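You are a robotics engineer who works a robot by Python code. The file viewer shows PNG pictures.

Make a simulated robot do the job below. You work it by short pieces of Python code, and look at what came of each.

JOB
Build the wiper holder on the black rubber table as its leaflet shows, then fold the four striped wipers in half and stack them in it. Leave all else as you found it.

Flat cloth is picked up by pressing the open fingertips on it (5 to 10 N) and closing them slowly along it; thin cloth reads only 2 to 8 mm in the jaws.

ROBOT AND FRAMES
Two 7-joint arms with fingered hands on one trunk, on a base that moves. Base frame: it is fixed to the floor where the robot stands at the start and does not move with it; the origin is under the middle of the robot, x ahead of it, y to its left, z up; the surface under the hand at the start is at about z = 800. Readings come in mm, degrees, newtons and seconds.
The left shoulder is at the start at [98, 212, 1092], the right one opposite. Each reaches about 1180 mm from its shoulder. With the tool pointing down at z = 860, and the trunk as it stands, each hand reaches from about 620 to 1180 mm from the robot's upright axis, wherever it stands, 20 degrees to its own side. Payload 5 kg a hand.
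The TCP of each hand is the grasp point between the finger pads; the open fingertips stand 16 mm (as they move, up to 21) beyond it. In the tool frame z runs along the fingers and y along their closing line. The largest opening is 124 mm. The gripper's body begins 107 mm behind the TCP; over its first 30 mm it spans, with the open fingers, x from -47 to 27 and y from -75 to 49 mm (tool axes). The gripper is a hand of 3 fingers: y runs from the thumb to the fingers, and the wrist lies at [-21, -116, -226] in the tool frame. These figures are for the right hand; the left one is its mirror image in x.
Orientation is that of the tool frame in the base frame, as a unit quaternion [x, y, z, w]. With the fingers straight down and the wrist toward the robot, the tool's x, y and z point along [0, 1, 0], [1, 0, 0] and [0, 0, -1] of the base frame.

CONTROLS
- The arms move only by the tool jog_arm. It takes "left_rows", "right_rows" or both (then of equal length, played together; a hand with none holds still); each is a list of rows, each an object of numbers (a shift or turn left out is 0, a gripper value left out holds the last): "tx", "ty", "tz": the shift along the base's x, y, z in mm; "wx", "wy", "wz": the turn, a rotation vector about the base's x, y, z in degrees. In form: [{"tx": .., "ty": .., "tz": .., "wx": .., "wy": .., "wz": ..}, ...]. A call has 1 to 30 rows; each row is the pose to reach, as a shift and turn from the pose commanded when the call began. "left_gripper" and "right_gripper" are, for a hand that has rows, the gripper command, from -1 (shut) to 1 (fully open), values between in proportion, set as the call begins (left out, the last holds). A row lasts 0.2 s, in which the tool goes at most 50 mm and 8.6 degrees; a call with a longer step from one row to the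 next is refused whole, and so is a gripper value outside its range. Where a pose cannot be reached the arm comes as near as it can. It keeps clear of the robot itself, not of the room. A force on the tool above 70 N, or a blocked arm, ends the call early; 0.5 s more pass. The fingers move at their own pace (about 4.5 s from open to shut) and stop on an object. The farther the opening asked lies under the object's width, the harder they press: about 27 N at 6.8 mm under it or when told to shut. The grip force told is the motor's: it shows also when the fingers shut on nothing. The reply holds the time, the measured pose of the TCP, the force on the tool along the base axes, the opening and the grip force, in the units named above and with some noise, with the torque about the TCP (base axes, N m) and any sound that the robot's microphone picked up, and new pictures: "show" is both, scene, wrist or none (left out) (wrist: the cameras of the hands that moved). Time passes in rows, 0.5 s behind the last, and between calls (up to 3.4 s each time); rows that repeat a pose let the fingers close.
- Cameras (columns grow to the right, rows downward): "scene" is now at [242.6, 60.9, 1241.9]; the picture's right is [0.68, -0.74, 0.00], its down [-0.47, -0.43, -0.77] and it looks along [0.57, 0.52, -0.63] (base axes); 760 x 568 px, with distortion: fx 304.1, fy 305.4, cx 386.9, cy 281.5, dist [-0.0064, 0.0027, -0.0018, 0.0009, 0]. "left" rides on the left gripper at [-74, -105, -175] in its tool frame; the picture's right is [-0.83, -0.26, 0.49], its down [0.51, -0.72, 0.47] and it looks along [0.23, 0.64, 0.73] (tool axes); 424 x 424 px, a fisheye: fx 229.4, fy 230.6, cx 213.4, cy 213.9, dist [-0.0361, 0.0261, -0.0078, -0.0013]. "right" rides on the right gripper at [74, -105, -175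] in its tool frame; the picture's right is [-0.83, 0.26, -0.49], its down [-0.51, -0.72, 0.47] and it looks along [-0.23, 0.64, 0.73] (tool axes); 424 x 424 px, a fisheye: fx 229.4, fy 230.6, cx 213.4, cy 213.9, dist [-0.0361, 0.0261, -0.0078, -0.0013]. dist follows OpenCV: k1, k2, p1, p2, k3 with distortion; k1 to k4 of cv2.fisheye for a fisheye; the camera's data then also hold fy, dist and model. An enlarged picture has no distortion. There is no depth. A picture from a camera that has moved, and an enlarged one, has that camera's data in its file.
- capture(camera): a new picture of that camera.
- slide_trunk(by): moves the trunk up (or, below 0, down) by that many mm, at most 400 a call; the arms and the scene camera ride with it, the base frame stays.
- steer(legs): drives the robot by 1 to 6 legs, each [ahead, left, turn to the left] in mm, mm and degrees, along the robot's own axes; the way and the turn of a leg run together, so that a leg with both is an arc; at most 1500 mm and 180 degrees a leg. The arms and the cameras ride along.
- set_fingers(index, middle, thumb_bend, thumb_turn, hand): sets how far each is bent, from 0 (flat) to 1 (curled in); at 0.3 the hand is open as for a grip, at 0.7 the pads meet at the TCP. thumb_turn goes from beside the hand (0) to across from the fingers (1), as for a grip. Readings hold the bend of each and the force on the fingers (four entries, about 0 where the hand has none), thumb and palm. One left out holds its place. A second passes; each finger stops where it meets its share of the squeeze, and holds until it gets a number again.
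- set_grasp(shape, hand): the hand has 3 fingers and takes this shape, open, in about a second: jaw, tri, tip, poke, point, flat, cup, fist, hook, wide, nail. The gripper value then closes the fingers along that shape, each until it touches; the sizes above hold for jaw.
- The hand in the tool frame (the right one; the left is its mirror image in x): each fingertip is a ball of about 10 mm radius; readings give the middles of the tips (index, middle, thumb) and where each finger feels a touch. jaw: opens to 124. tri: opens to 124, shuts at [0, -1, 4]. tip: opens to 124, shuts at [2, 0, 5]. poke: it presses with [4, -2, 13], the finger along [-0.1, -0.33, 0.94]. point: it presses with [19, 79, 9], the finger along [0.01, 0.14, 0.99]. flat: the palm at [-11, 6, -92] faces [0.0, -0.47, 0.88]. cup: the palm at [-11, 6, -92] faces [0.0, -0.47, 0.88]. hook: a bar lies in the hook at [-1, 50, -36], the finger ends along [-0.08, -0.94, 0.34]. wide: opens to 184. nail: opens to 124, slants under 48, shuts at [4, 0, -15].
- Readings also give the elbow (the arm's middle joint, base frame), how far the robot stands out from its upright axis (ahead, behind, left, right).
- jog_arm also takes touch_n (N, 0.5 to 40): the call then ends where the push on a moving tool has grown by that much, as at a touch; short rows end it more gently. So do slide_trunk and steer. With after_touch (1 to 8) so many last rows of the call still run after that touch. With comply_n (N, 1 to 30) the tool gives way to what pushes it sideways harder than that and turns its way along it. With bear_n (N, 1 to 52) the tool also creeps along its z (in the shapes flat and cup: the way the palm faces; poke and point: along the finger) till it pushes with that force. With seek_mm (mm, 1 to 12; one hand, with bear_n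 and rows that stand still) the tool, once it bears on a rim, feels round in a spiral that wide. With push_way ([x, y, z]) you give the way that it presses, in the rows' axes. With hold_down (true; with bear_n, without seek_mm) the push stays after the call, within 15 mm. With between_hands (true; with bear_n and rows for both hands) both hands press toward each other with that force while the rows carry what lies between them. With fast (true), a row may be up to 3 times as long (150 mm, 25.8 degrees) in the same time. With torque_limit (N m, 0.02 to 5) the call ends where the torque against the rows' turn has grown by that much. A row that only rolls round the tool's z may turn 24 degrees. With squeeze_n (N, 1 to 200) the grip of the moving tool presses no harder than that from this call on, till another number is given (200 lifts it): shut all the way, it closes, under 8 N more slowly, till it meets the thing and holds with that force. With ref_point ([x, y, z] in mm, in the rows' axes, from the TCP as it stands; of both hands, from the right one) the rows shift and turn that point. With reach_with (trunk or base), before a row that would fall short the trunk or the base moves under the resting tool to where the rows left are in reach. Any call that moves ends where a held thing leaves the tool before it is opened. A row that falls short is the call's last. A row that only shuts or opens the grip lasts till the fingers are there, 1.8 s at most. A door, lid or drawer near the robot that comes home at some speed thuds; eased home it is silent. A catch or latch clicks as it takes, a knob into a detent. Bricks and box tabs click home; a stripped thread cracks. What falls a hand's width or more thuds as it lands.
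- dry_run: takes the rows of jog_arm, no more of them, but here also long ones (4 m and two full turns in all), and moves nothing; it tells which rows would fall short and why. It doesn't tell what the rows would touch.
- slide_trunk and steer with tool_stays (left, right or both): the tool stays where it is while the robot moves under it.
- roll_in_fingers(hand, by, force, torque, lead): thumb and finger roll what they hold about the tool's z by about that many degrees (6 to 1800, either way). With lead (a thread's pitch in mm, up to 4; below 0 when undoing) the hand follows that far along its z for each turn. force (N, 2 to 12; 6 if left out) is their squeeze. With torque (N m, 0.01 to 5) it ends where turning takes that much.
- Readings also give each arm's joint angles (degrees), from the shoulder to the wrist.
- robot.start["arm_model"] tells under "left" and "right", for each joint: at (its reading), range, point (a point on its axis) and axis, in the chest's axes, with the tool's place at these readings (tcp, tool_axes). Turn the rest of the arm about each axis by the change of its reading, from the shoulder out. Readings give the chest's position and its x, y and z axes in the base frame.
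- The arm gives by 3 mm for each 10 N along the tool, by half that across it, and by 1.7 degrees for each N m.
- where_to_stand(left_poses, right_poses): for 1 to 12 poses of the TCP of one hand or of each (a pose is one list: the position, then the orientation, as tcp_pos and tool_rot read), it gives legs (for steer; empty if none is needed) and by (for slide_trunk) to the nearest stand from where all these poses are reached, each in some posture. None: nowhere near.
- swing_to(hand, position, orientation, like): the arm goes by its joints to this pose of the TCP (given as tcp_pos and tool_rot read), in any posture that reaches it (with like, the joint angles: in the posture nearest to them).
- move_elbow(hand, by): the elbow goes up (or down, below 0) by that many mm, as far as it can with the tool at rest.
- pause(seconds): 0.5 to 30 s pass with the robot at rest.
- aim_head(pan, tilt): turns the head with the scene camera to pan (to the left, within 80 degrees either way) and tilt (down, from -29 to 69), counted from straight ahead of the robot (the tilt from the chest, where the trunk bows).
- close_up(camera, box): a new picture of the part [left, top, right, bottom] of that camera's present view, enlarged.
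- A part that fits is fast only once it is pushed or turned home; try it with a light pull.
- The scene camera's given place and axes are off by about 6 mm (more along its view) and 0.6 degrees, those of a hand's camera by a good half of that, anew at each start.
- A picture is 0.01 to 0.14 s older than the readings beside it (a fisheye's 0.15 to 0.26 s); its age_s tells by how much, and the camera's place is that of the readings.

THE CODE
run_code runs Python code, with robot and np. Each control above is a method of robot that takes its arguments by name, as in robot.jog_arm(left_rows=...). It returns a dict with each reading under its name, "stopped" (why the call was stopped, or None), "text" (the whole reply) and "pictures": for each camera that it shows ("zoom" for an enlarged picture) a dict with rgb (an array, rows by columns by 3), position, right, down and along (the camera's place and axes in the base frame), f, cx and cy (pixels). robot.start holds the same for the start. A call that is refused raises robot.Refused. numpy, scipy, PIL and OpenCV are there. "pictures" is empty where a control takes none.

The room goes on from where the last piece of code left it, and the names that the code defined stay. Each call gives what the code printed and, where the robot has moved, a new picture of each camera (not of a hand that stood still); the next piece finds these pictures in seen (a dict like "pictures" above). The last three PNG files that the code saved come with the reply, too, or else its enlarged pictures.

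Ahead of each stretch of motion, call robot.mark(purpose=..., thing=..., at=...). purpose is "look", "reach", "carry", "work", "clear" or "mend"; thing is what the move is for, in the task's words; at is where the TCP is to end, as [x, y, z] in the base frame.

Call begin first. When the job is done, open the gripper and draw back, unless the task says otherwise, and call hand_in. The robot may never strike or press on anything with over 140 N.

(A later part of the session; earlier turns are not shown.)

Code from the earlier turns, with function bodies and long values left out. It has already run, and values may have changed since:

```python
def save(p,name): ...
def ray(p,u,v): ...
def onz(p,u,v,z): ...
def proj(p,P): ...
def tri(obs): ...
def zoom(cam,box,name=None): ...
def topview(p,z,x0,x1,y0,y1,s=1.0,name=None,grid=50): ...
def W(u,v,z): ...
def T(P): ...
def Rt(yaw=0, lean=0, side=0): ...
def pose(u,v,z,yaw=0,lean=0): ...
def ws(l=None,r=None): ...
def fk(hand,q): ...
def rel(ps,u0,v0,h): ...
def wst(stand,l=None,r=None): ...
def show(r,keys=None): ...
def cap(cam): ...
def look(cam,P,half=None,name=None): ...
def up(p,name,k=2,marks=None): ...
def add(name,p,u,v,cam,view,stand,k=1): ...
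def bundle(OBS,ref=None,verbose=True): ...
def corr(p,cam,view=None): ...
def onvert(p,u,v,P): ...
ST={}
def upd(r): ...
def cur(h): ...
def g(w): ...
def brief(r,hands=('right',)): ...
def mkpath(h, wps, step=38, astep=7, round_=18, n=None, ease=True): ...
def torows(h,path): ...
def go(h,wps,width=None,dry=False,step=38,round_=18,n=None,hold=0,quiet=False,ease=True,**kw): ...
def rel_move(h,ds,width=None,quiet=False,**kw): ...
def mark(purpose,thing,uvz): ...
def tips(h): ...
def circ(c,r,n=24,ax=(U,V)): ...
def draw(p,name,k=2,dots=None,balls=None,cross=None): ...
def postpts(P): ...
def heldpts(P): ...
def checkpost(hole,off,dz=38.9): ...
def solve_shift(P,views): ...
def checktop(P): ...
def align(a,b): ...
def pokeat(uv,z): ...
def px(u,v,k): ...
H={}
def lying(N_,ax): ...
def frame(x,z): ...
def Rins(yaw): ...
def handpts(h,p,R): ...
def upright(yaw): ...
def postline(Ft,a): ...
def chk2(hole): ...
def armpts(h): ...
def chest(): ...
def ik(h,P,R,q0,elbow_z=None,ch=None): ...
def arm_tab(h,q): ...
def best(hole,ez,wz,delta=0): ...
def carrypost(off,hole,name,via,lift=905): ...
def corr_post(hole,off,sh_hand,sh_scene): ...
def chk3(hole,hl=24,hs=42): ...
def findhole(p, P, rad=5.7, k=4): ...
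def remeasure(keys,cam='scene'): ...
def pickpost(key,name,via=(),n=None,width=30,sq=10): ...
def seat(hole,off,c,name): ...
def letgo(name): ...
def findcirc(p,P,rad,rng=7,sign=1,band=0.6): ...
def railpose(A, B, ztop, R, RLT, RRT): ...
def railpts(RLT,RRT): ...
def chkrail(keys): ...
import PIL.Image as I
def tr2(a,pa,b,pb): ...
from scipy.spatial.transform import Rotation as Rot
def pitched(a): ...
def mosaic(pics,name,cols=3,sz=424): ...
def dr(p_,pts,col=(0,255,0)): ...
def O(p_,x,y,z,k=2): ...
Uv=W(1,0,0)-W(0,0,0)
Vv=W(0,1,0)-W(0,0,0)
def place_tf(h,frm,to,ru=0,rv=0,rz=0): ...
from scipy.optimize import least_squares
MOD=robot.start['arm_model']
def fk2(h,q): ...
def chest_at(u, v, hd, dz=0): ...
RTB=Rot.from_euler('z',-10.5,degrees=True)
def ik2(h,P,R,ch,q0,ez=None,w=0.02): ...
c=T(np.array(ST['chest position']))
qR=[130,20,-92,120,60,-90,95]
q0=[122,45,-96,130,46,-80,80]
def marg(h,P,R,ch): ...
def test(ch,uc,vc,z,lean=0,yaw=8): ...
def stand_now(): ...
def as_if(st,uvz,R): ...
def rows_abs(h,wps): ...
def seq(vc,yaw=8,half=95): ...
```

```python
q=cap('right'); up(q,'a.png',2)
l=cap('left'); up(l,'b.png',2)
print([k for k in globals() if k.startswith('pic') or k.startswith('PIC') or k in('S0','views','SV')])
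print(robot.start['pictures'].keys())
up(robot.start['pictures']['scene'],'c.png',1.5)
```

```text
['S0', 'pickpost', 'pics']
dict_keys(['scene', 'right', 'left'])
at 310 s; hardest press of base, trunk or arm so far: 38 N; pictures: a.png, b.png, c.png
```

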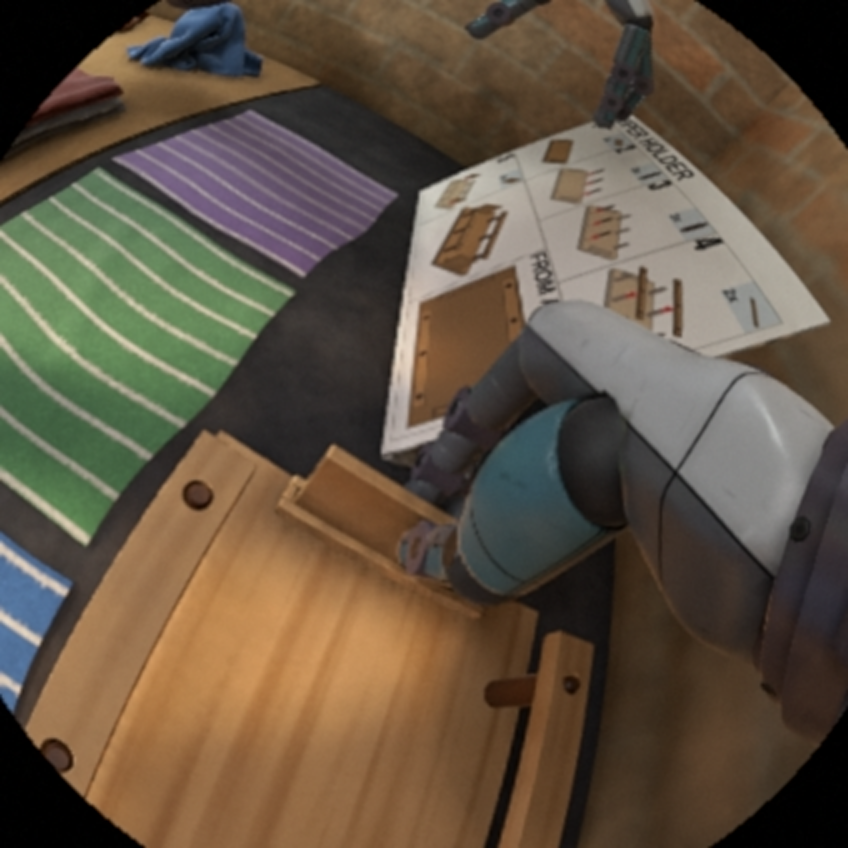

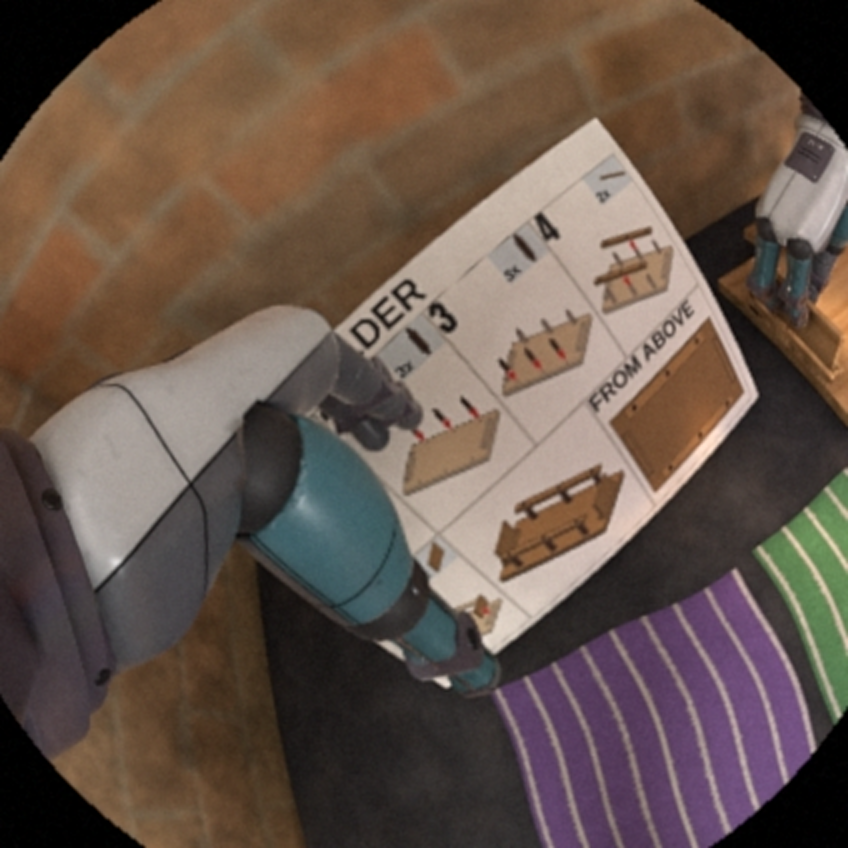

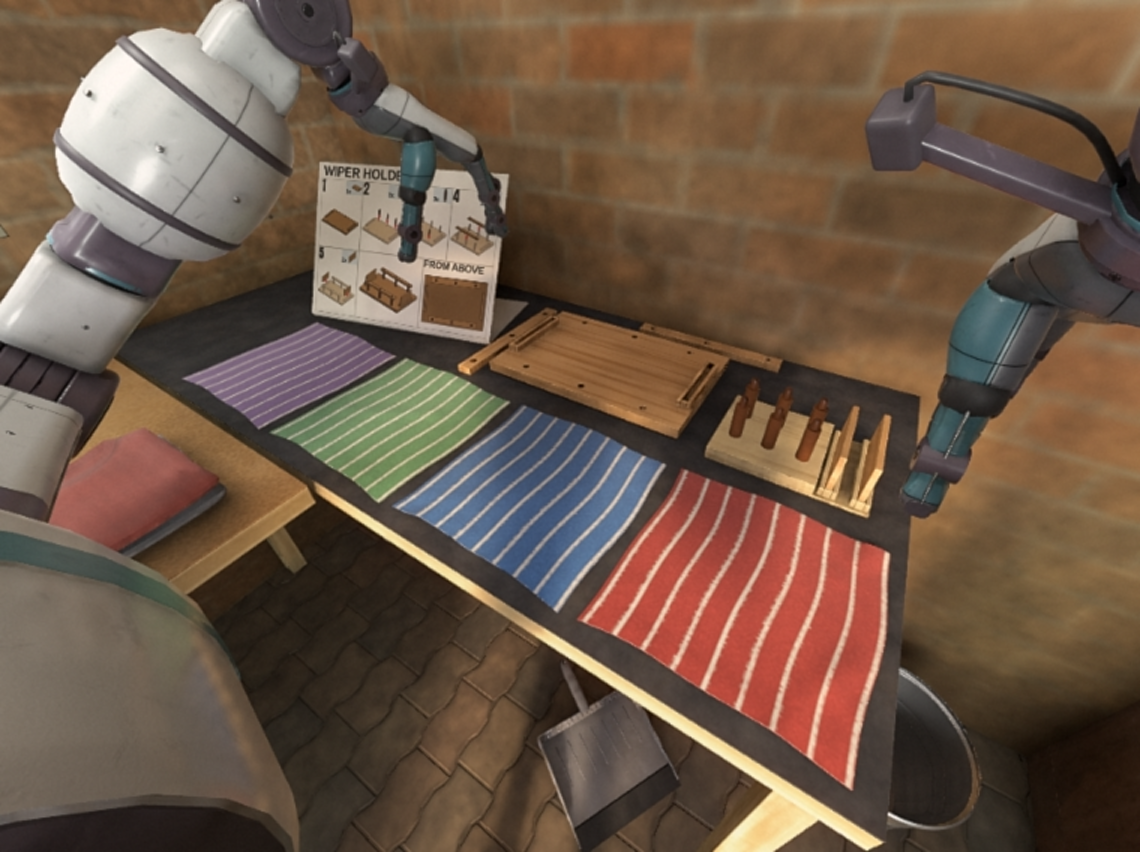

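```python
mark('clear','second end panel',(800,500,960))
r=rel_move('right',[(0,0,0.5),(0,0,2),(0,0,12)],width=24,quiet=True)
r=go('right',[((834,508,925),None),((800,470,975),Rt(60,0))],width=52)
mark('reach','green wiper',(540,560,975))
r=robot.steer(legs=[[-245,0,7.5]]); upd(r); brief(r,('left','right'))
print(stand_now())
p=corr(cap('scene'),'scene'); up(p,'a.png',2)
```

```text
t 314.5 stopped: None
  right uvz [799.9 470.8 974.7] rot [ 0.2 -0.2 60.3] F [ 0.4 -0.3  0.2] Tq [0.0, 0.07, 0.05] w 49.8 gf 0.0 tips [[8.3, 36.1, 4.9], [-14.7, 36.1, 5.0], [0.9, -36.5, 3.9]] ff [0.0, 0.0, 0.0, 0.0, 0.0, 0.0] q [143.1, 17.8, -96.7, 105.9, 86.1, -51.8, 33.6]
  > right joints allow a turn about the tool's z of: [170.0, -180.0]
  > hardest press of base, trunk or arm so far: 38 N
  > stops so far: 1
t 317.0 stopped: None
  left uvz [ 420.4  916.9 1045.5] rot [-0.  -0.3  7.5] F [-0.1  0.   0.2] Tq [0.0, 0.0, 0.0] w 123.8 gf 0.1 tips [[-9.1, 71.0, 4.4], [14.9, 72.5, 5.4], [0.1, -72.3, 1.0]] ff [0.0, 0.0, 0.0, 0.0, 0.0, 0.0] q [40.2, 74.4, 32.7, 108.7, 77.4, -93.1, 10.0]
  right uvz [521.3 537.4 974.5] rot [ 0.2 -0.  67.8] F [ 0.1 -0.3 -0.1] Tq [0.05, 0.02, 0.03] w 49.8 gf 0.0 tips [[8.3, 36.1, 4.9], [-14.7, 36.1, 5.0], [0.9, -36.5, 3.9]] ff [0.1, 0.0, 0.1, 0.1, 0.0, 0.1] q [143.0, 17.9, -96.6, 105.8, 86.2, -51.8, 33.4]
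  > hardest press of base, trunk or arm so far: 38 N
  > stops so far: 1
(np.float64(-91.66597586548477), np.float64(229.75201602734276), 7.600000000000001)
at 317 s; hardest press of base, trunk or arm so far: 38 N; pictures: scene, right, left, a.png
```

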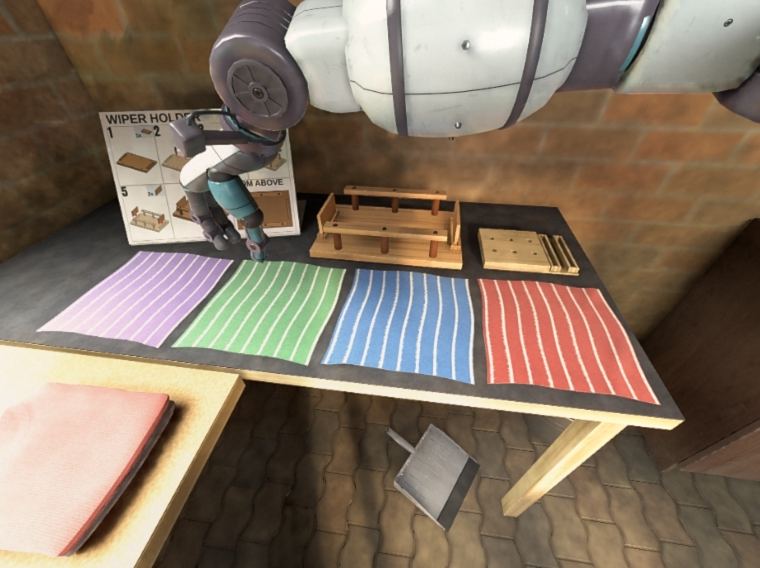

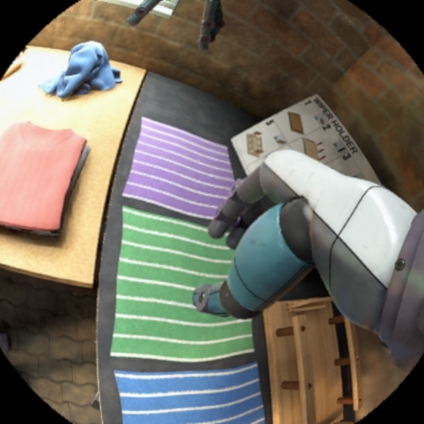

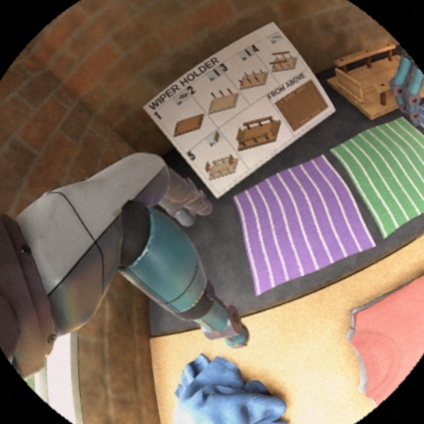

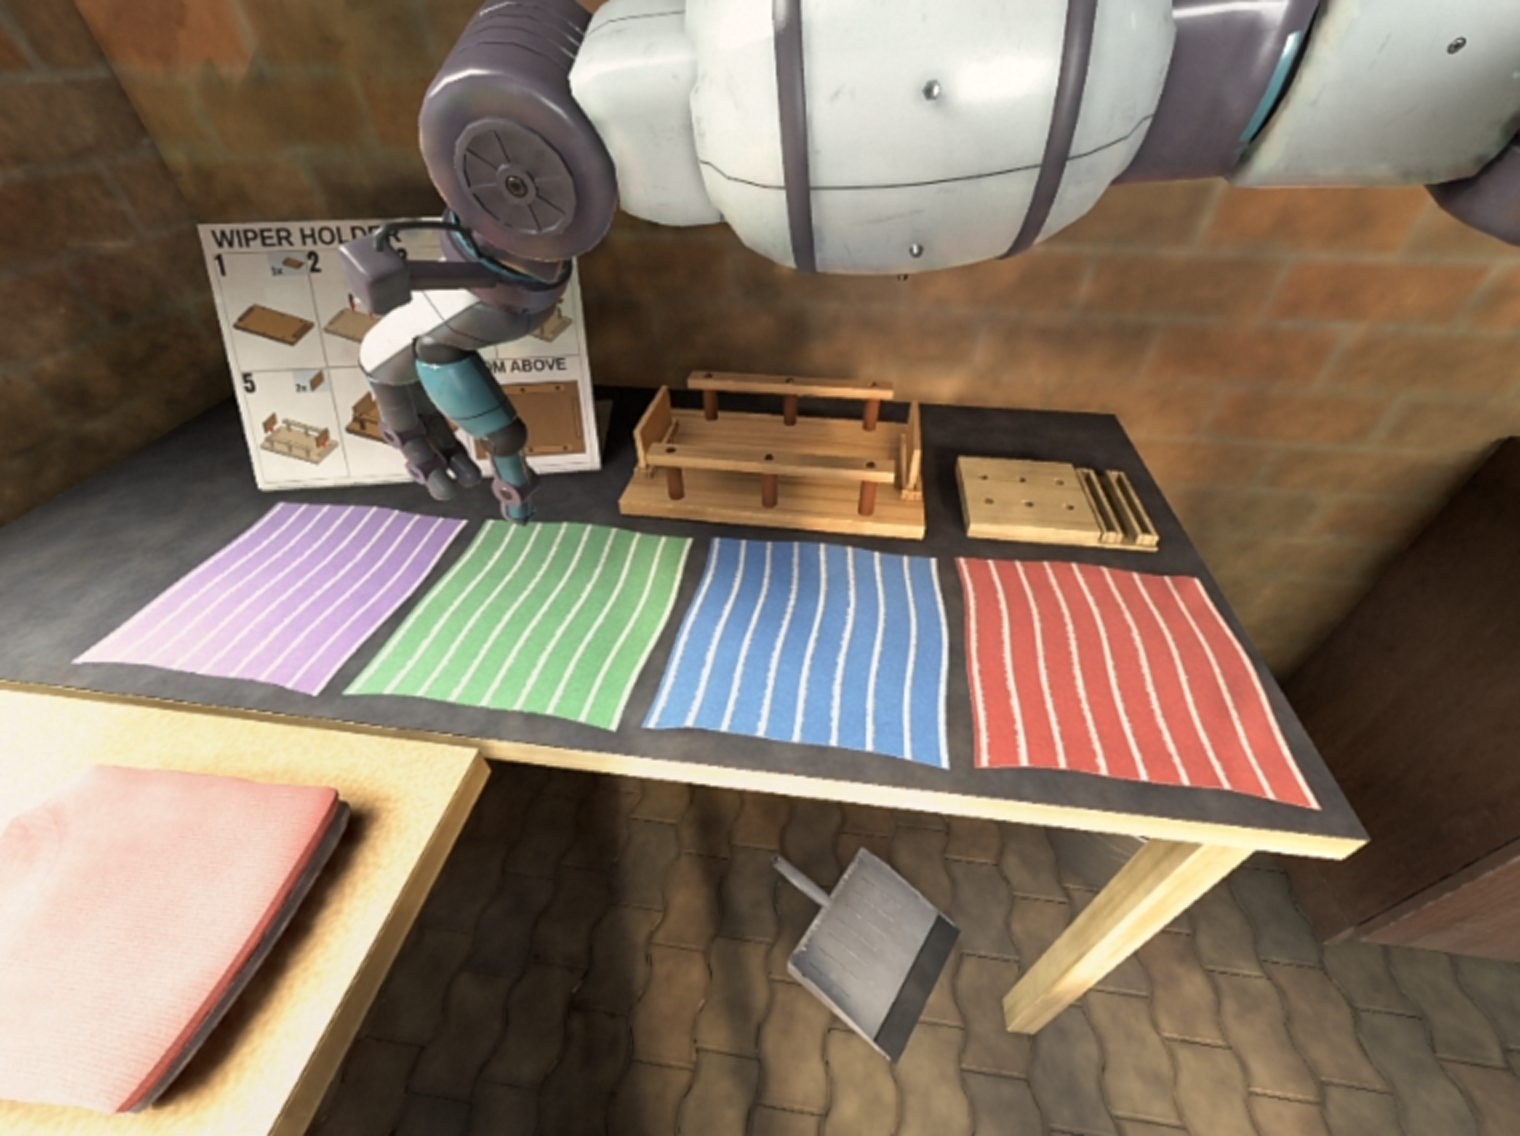

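```python
import cv2
def tview(pics,z,u0,u1,v0,v1,s=2,name=None,grid=50,marks=()):
    # top view in table coords: up = +u, left = +v
    us=np.arange(u1,u0,-1/s); vs=np.arange(v1,v0,-1/s)
    UU,VV=np.meshgrid(us,vs,indexing='ij')
    o=W(0,0,z); P=o+UU[...,None]*Uv+VV[...,None]*Vv
    xy=np.array(proj(pics,P.reshape(-1,3))).reshape(UU.shape+(2,)).astype(np.float32)
    im=cv2.remap(pics['rgb'],xy[...,0],xy[...,1],cv2.INTER_CUBIC)
    raw=im.copy()
    if grid:
        for u in np.arange(np.ceil(u0/grid)*grid,u1,grid):
            y=int((u1-u)*s); im[y,::4]=(255,255,0); cv2.putText(im,str(int(u)),(2,y-2),0,0.4,(255,255,0),1)
        for v in np.arange(np.ceil(v0/grid)*grid,v1,grid):
            x=min(int((v1-v)*s),im.shape[1]-1); im[::4,x]=(255,255,0); cv2.putText(im,str(int(v)),(x+2,12),0,0.4,(255,255,0),1)
    for u,v in marks: cv2.circle(im,(int((v1-v)*s),int((u1-u)*s)),3,(255,0,255),-1)
    if name: I.fromarray(im).save(name)
    return raw,us,vs
WV=dict(red=12,blue=285,green=557,purple=828)
out=[];EDG={}
for nm,vc in WV.items():
    pz=corr(look('scene',W(560,vc,804),170),'scene')
    raw,us,vs=tview(pz,804,410,730,vc-150,vc+150,2,None)
    tview(pz,804,410,730,vc-150,vc+150,1.25,'t.png'); out.append(np.array(I.open('t.png')))
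    g_=raw.astype(int).max(2)
    res=[]
    for dv in (-110,-95,-50,0,50,95,110):
        j=int((vc+150-(vc+dv))*2); col=g_[:,j-6:j+7].mean(1)
        thr=(np.median(col[120:520])+min(col[35:55].mean(),col[-45:-25].mean()))/2
        idx=np.where(col[45:-30]>thr)[0]+45
        res.append((dv,round(us[idx[-1]],1),round(us[idx[0]],1),round((us[idx[-1]]+us[idx[0]])/2,1)))
    print(nm,[tuple(float(x) for x in t_) for t_ in res])
I.fromarray(np.hstack(out[::-1])).save('a.png')
ph=corr(look('scene',W(830,347,860),190),'scene')
draw(ph,'b.png',2,[P for k in ['FL','FM','FR','BL','BM','BR'] for P in circ(H[k]+np.array([0,0,61.8]),6.6)])
```

```text
red [(-110.0, 440.5, 694.5, 567.5), (-95.0, 442.5, 692.5, 567.5), (-50.0, 448.5, 694.5, 571.5), (0.0, 447.5, 701.0, 574.2), (50.0, 450.0, 697.5, 573.8), (95.0, 449.0, 695.0, 572.0), (110.0, 446.5, 695.0, 570.8)]
blue [(-110.0, 439.5, 689.5, 564.5), (-95.0, 442.0, 689.5, 565.8), (-50.0, 446.5, 694.5, 570.5), (0.0, 447.0, 700.0, 573.5), (50.0, 448.5, 695.0, 571.8), (95.0, 425.5, 693.0, 559.2), (110.0, 429.5, 693.5, 561.5)]
green [(-110.0, 439.0, 688.0, 563.5), (-95.0, 441.5, 689.0, 565.2), (-50.0, 446.0, 693.5, 569.8), (0.0, 445.0, 699.0, 572.0), (50.0, 448.0, 694.5, 571.2), (95.0, 446.0, 691.5, 568.8), (110.0, 443.5, 692.0, 567.8)]
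purple [(-110.0, 438.5, 687.5, 563.0), (-95.0, 440.5, 688.0, 564.2), (-50.0, 444.5, 692.0, 568.2), (0.0, 444.0, 697.0, 570.5), (50.0, 447.0, 693.0, 570.0), (95.0, 433.5, 691.0, 562.2), (110.0, 441.5, 691.0, 566.2)]
at 317 s; hardest press of base, trunk or arm so far: 38 N; pictures: t.png, a.png, b.png
```

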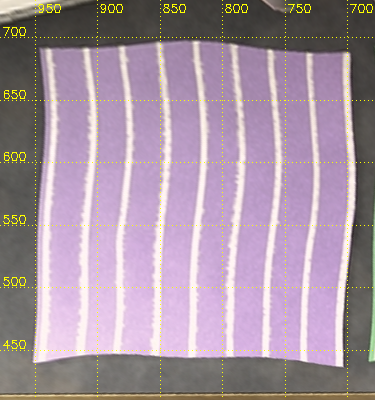

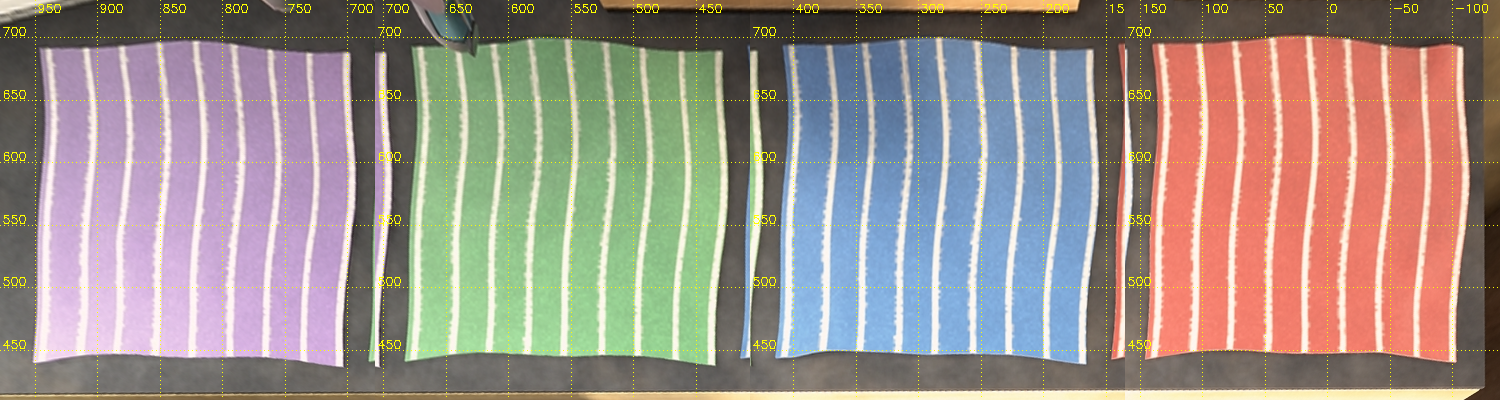

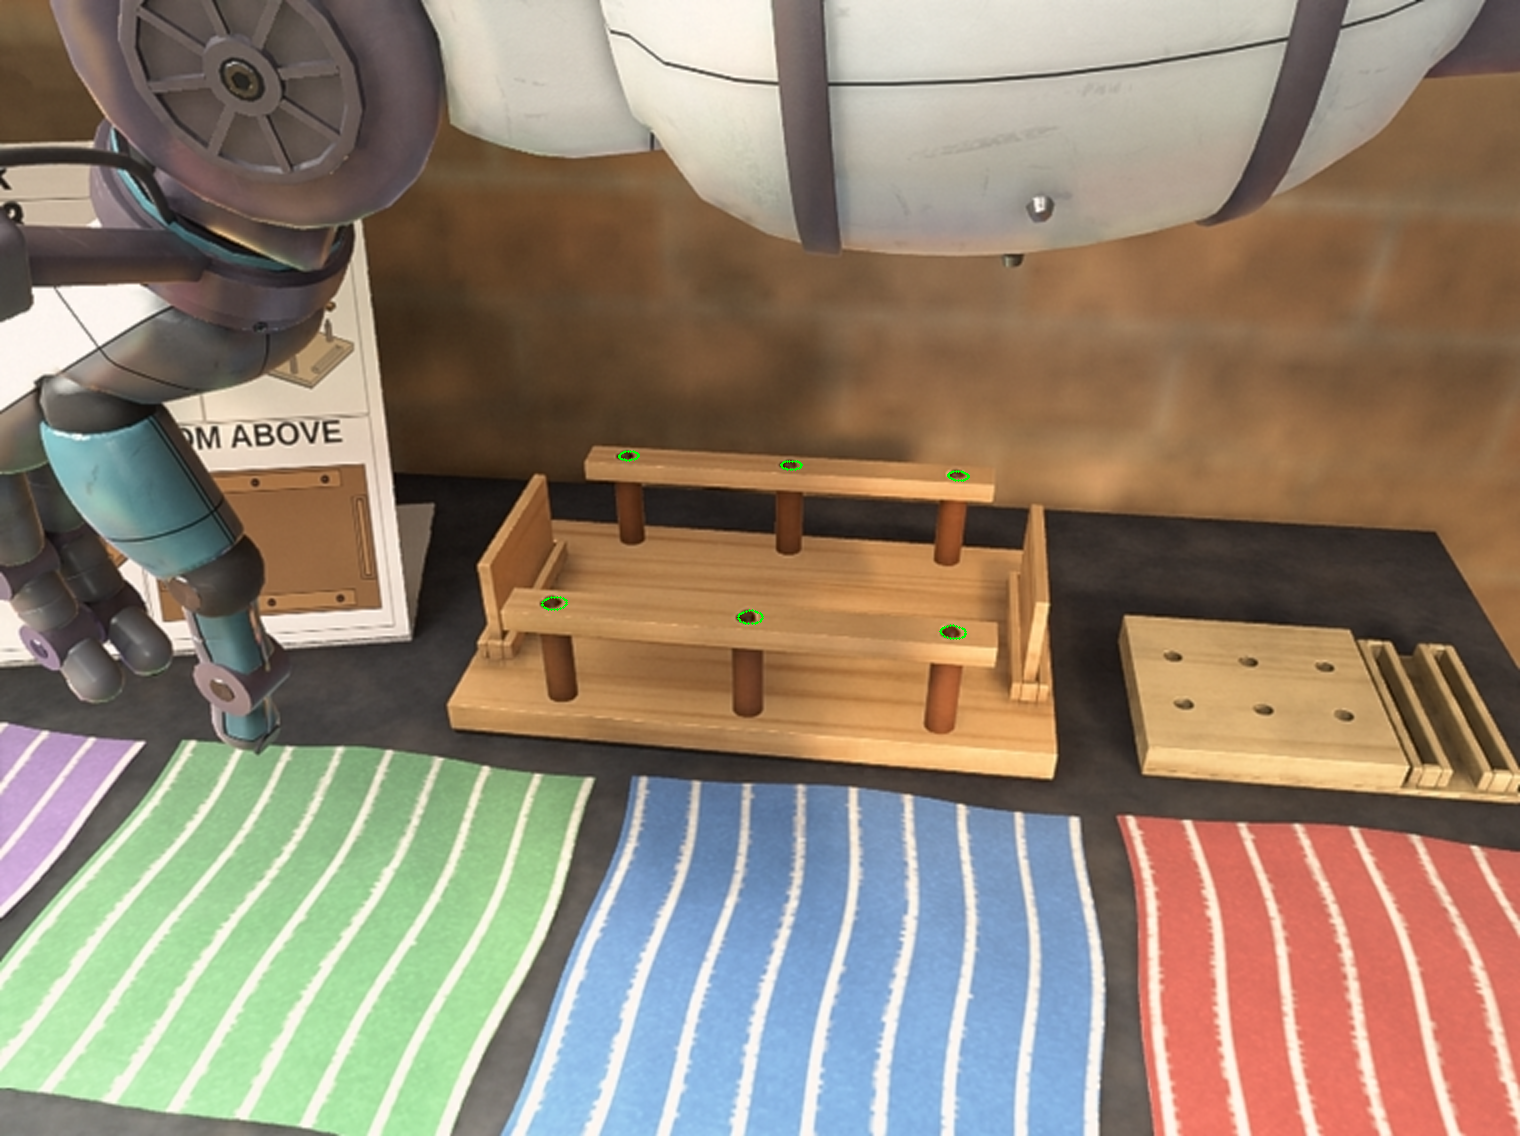

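```python
def go2(L,R_,n=None,step=36,round_=18,ease=True,wl=None,wr=None,dry=False,quiet=False,hold=0,**kw):
    if n is None:
        n=max(len(mkpath('left',L,step,round_=round_,ease=ease)),len(mkpath('right',R_,step,round_=round_,ease=ease)))
    rl=torows('left',mkpath('left',L,step,round_=round_,n=n,ease=ease)); rr=torows('right',mkpath('right',R_,step,round_=round_,n=n,ease=ease))
    rl+= [rl[-1]]*hold; rr+=[rr[-1]]*hold
    if dry:
        o=robot.dry_run(left_rows=rl,right_rows=rr); print(len(rl),o['text'][:600]); return
    if wl is not None: kw['left_gripper']=g(wl)
    if wr is not None: kw['right_gripper']=g(wr)
    r=robot.jog_arm(left_rows=rl,right_rows=rr,**kw); upd(r)
    if not quiet: brief(r,('left','right'))
    print('elbows',T(np.array(r['left_elbow'])).round(),T(np.array(r['right_elbow'])).round())
    return r
YAW=8; HALF=95
def both(S,vc=None):
    L=[((u,v+HALF,z),Rt(-YAW,ln)) for u,v,z,ln in S]; R_=[((u,v-HALF,z),Rt(YAW,ln)) for u,v,z,ln in S]
    return L,R_
L,R_=both([(568,553,895,0.5)])
go2(L,R_,dry=True,n=14)
mark('reach','green wiper',(568,458,895))
r=go2(L,R_,n=14,wl=52,wr=52)
```

```text
14 every row is in reach
left fingertips at the last pose, as now bent (base frame): [[511.0, 735.0, 892.0], [511.0, 760.0, 891.0], [368.0, 738.0, 893.0]]
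right fingertips at the last pose, as now bent (base frame): [[506.0, 573.0, 891.0], [513.0, 551.0, 891.0], [440.0, 542.0, 891.0]]
t 320.5 stopped: None
  left uvz [566.9 648.7 895.3] rot [ 0.  -0.4 -8. ] F [-0.3  0.2  0.2] Tq [-0.03, -0.02, -0.03] w 52.1 gf 0.0 tips [[-7.2, 36.0, 5.7], [15.5, 36.4, 5.0], [-0.1, -36.5, 3.7]] ff [0.0, 0.0, 0.1, 0.1, 0.0, 0.0] q [74.7, 60.0, -23.2, 119.1, 62.0, -83.5, 23.5]
  right uvz [567.2 457.7 895.5] rot [ 0.2 -0.7  8.3] F [ 0.1 -0.3  0.1] Tq [0.02, 0.04, 0.05] w 49.8 gf 0.1 tips [[8.3, 36.1, 4.9], [-14.7, 36.1, 5.0], [0.9, -36.5, 3.9]] ff [0.1, 0.0, 0.0, 0.1, 0.1, 0.1] q [144.3, 16.0, -106.2, 112.7, 64.2, -77.7, 101.4]
  > left joints allow a turn about the tool's z of: [200.0, -150.0]
  > right joints allow a turn about the tool's z of: [90.0, -240.0]
  > hardest press of base, trunk or arm so far: 38 N
  > stops so far: 1
elbows [109. 882. 922.] [ 490.   -6. 1237.]
at 321 s; hardest press of base, trunk or arm so far: 38 N; pictures: scene, right, left
```

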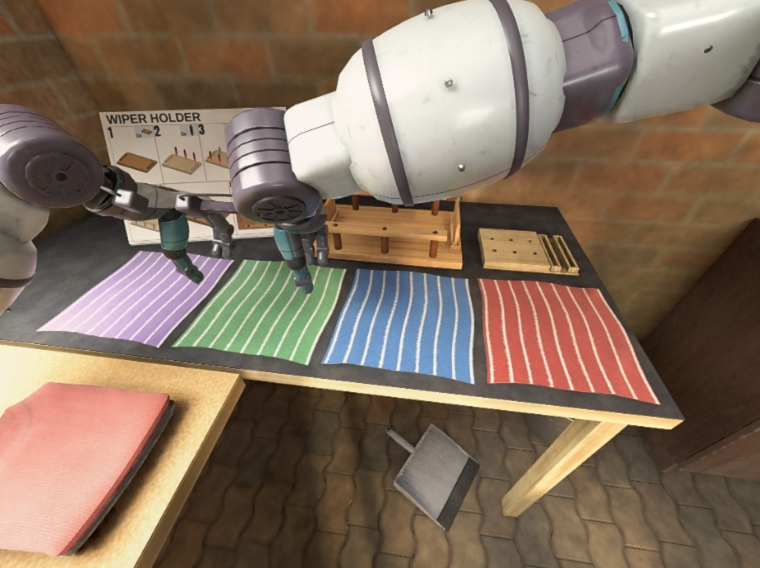

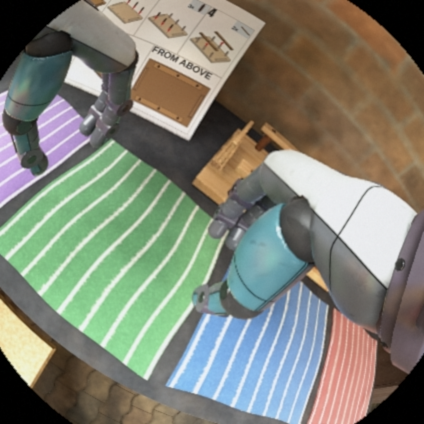

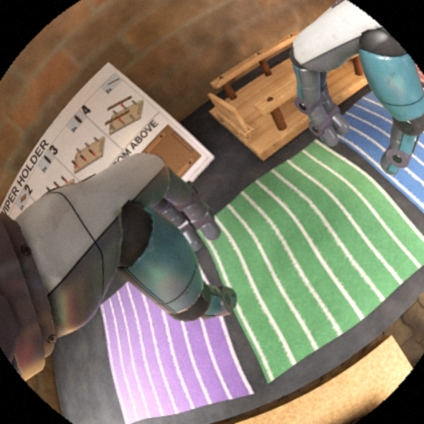

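```python
r=robot.move_elbow(hand='left',by=210); upd(r); brief(r,('left',)); print(T(np.array(r['left_elbow'])))
p=corr(look('scene',W(568,553,850),170),'scene'); draw(p,'a.png',2,None,balls=list(tips('left'))+list(tips('right')))
ql=corr(cap('left'),'left'); qr=corr(cap('right'),'right')
tview(ql,804,410,730,400,720,1.5,'t1.png'); tview(qr,804,410,730,400,720,1.5,'t2.png')
I.fromarray(np.hstack([np.array(I.open('t1.png')),np.array(I.open('t2.png'))])).save('b.png')
```

```text
t 324.0 stopped: None
  left uvz [567.  647.8 895.4] rot [-0.3 -0.4 -8.2] F [-0.3  0.1  0.1] Tq [0.0, -0.04, 0.01] w 52.1 gf 0.0 tips [[-7.2, 36.0, 5.7], [15.5, 36.4, 5.0], [-0.1, -36.5, 3.7]] ff [0.0, 0.0, 0.0, 0.0, 0.1, 0.0] q [141.5, 74.3, -105.2, 119.0, 73.5, -55.8, 35.2]
  > hardest press of base, trunk or arm so far: 38 N
  > stops so far: 1
[  78.4  922.2 1133. ]
at 324 s; hardest press of base, trunk or arm so far: 38 N; pictures: scene, t1.png, t2.png, b.png
```

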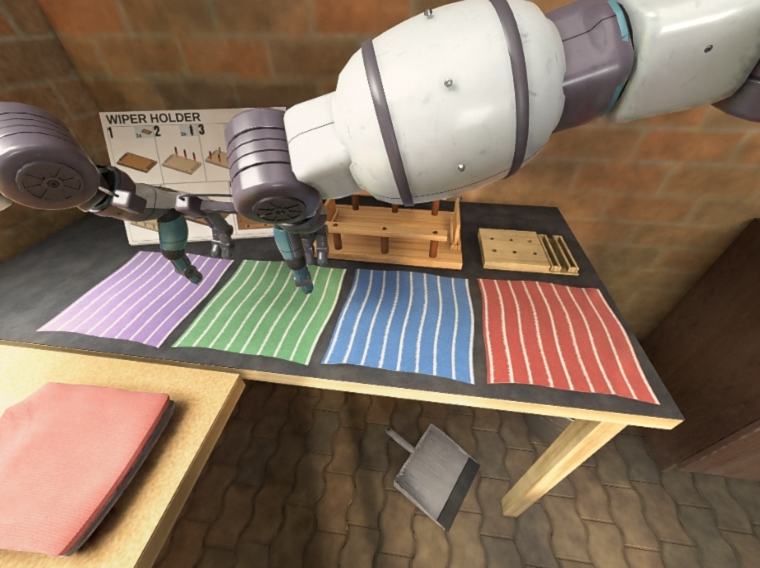

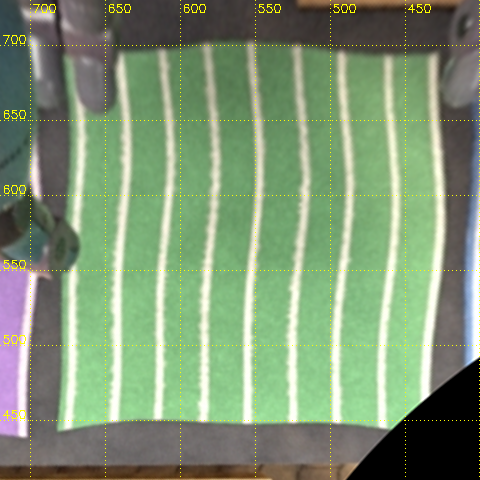

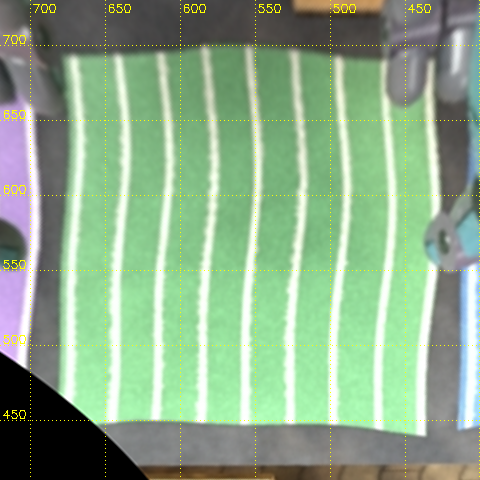

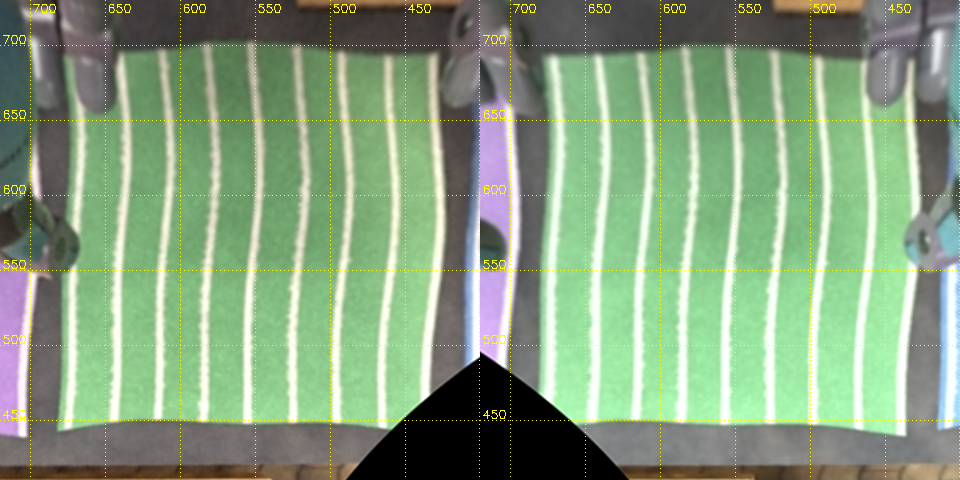

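```python
def pinch_pose(vc,z,ul=570.5,ur=568,ln=0.8):
    return ((ul,vc+HALF,z),Rt(-YAW,ln)),((ur,vc-HALF,z),Rt(YAW,ln))
a,b=pinch_pose(553,826)
mark('reach','green wiper',(568,458,818))
r=go2([a],[b],n=5,quiet=True)
still=lambda n:[dict(tx=0.,ty=0.,tz=0.)]*n
r=robot.jog_arm(left_rows=still(6),right_rows=still(6),bear_n=7); upd(r); brief(r,('left','right')); print(r.get('left_touch'),r.get('right_touch'))
```

```text
elbows [  86.  922. 1114.] [ 501.    6. 1198.]
t 327.2 stopped: None
  left uvz [570.7 647.6 817.7] rot [-0.1 -0.7 -7.7] F [-0.8 -0.4  7.4] Tq [0.02, 0.0, 0.0] w 52.1 gf 0.1 tips [[-7.2, 36.0, 5.7], [15.5, 36.4, 5.0], [-0.1, -36.5, 3.7]] ff [0.0, 0.0, 0.0, 0.1, 3.7, 0.0] q [134.0, 73.5, -107.1, 118.2, 64.6, -49.4, 39.8]
  right uvz [568.  458.  816.5] rot [ 0.2 -0.6  7.8] F [0.8 0.1 7.2] Tq [-0.07, 0.25, 0.04] w 52.1 gf 0.0 tips [[8.3, 36.1, 4.9], [-14.7, 36.1, 5.0], [0.2, -36.5, 3.0]] ff [0.1, 0.0, 0.0, 0.0, 0.1, 0.0] q [138.5, 14.6, -110.4, 111.9, 56.9, -76.0, 105.6]
  > left joints allow a turn about the tool's z of: [200.0, -130.0]
  > right joints allow a turn about the tool's z of: [90.0, -250.0]
  > hardest press of base, trunk or arm so far: 38 N
  > stops so far: 1
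[None, None, [-4.8, -41.6, 16.1]] None
at 327 s; hardest press of base, trunk or arm so far: 38 N; pictures: scene, right, left
```

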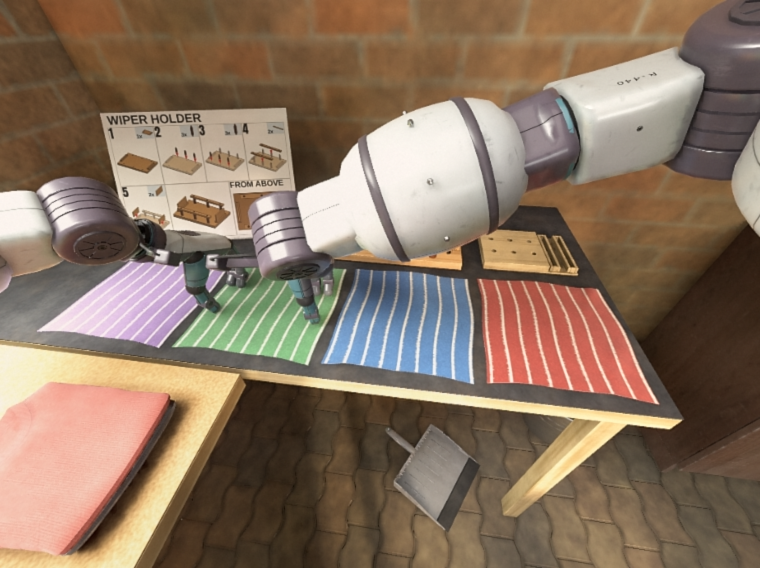

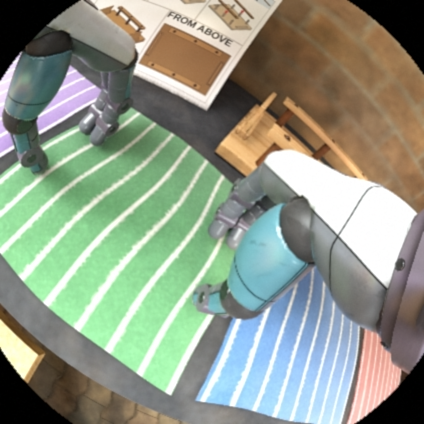

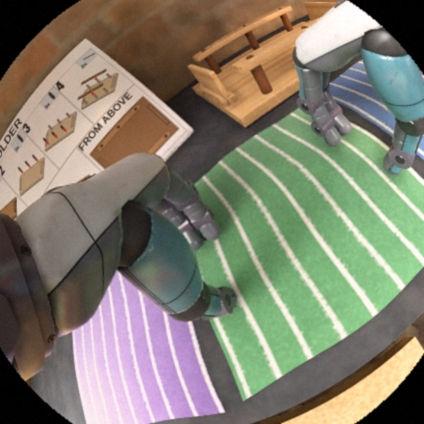

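```python
mark('work','green wiper',(568,458,817))
w=Vv*0.8
rr=[dict(wx=float(w[0]),wy=float(w[1]))]*12
r=robot.jog_arm(left_rows=still(12),right_rows=rr,bear_n=7,left_gripper=-1,right_gripper=-1,squeeze_n=20); upd(r); brief(r,('left','right')); print(r.get('left_touch'),r.get('right_touch'))
look('left',W(568,555,815),120,'a.png'); look('right',W(568,555,815),120,'b.png'); _=look('scene',W(568,553,815),150,'c.png')
```

```text
t 330.1 stopped: None
  left uvz [568.7 647.4 819.1] rot [-0.1 -0.8 -7.7] F [-4.2  0.4  7.3] Tq [-0.06, 0.15, 0.0] w 0.0 gf 20.0 tips [[-9.1, 3.6, 5.2], [16.1, 2.3, 5.1], [0.6, -16.0, 5.1]] ff [0.1, 0.0, 0.1, 0.1, 5.9, 0.0] q [133.9, 73.6, -106.8, 118.5, 64.5, -49.6, 39.8]
  right uvz [565.9 458.2 817. ] rot [0.  0.2 7.8] F [-4.2 -0.5  8.4] Tq [0.02, 0.27, 0.07] w 11.6 gf 0.0 tips [[7.4, 32.6, 5.1], [-14.3, 12.2, 3.7], [-0.4, -13.1, 4.9]] ff [0.1, 0.0, 0.1, 0.1, 7.7, 0.0] q [138.4, 14.5, -110.1, 111.6, 57.8, -76.1, 105.0]
  > left joints allow a turn about the tool's z of: [200.0, -130.0]
  > right joints allow a turn about the tool's z of: [90.0, -250.0]
  > hardest press of base, trunk or arm so far: 38 N
  > stops so far: 1
[None, None, [-4.6, -22.2, 17.9]] [None, None, [5.0, -18.0, 17.0]]
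at 331 s; hardest press of base, trunk or arm so far: 38 N; pictures: scene, right, left, a.png, b.png, c.png
```

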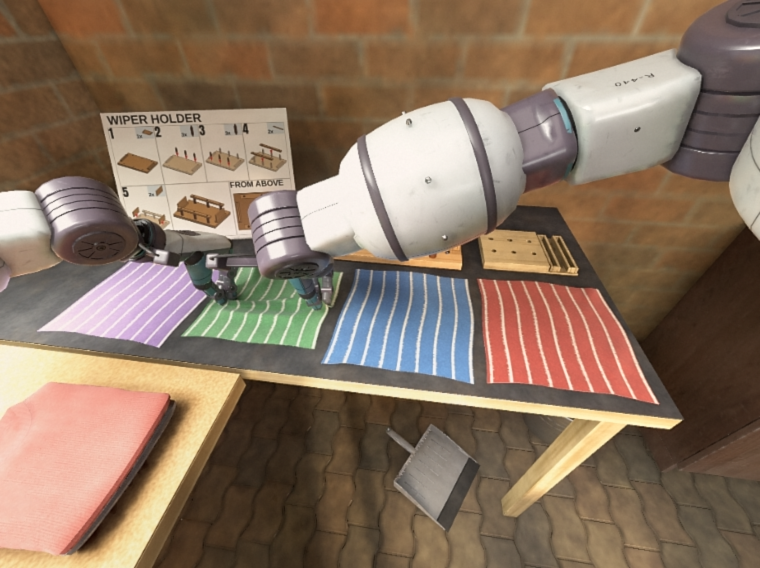

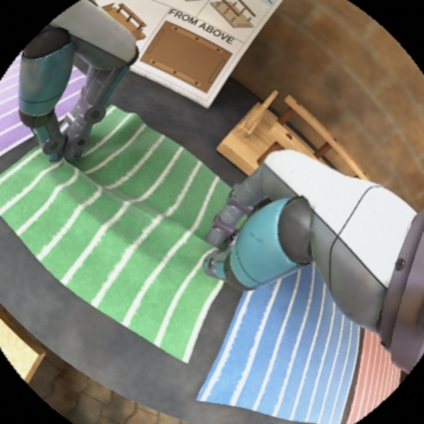

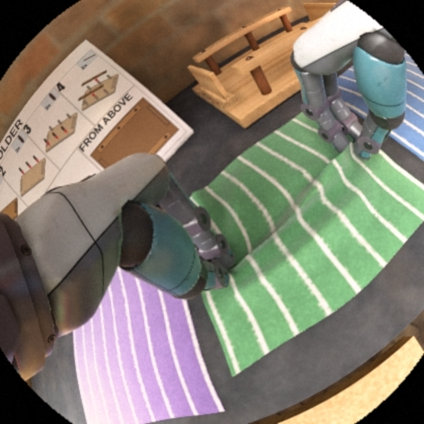

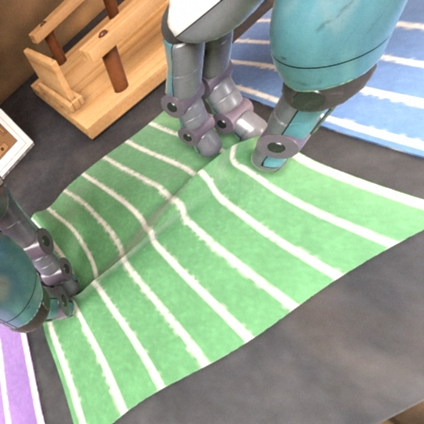

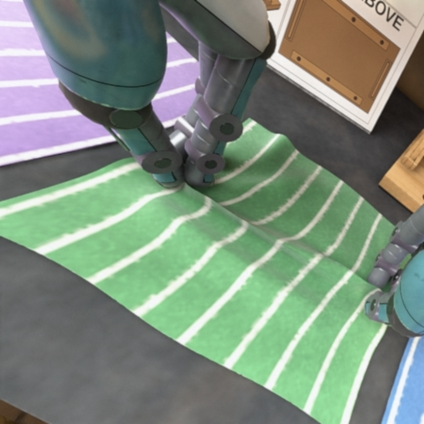

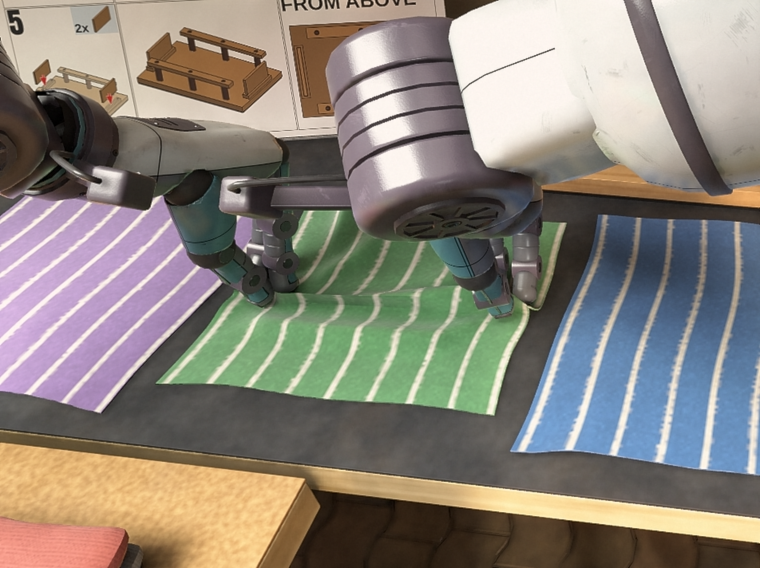

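```python
o=robot.capture(camera='right'); print({k:v for k,v in o.items() if k.startswith('right_') and k!='pictures'})
def lk(cam,P,half,name,k=2):
    p_=corr(look(cam,W(*P),half),cam); up(p_,name,k); return p_
lk('left',(570,462,815),45,'a.png'); lk('right',(568,645,815),45,'b.png'); _=lk('right',(572,462,815),45,'c.png')
```

```text
{}
at 331 s; hardest press of base, trunk or arm so far: 38 N; pictures: a.png, b.png, c.png
```

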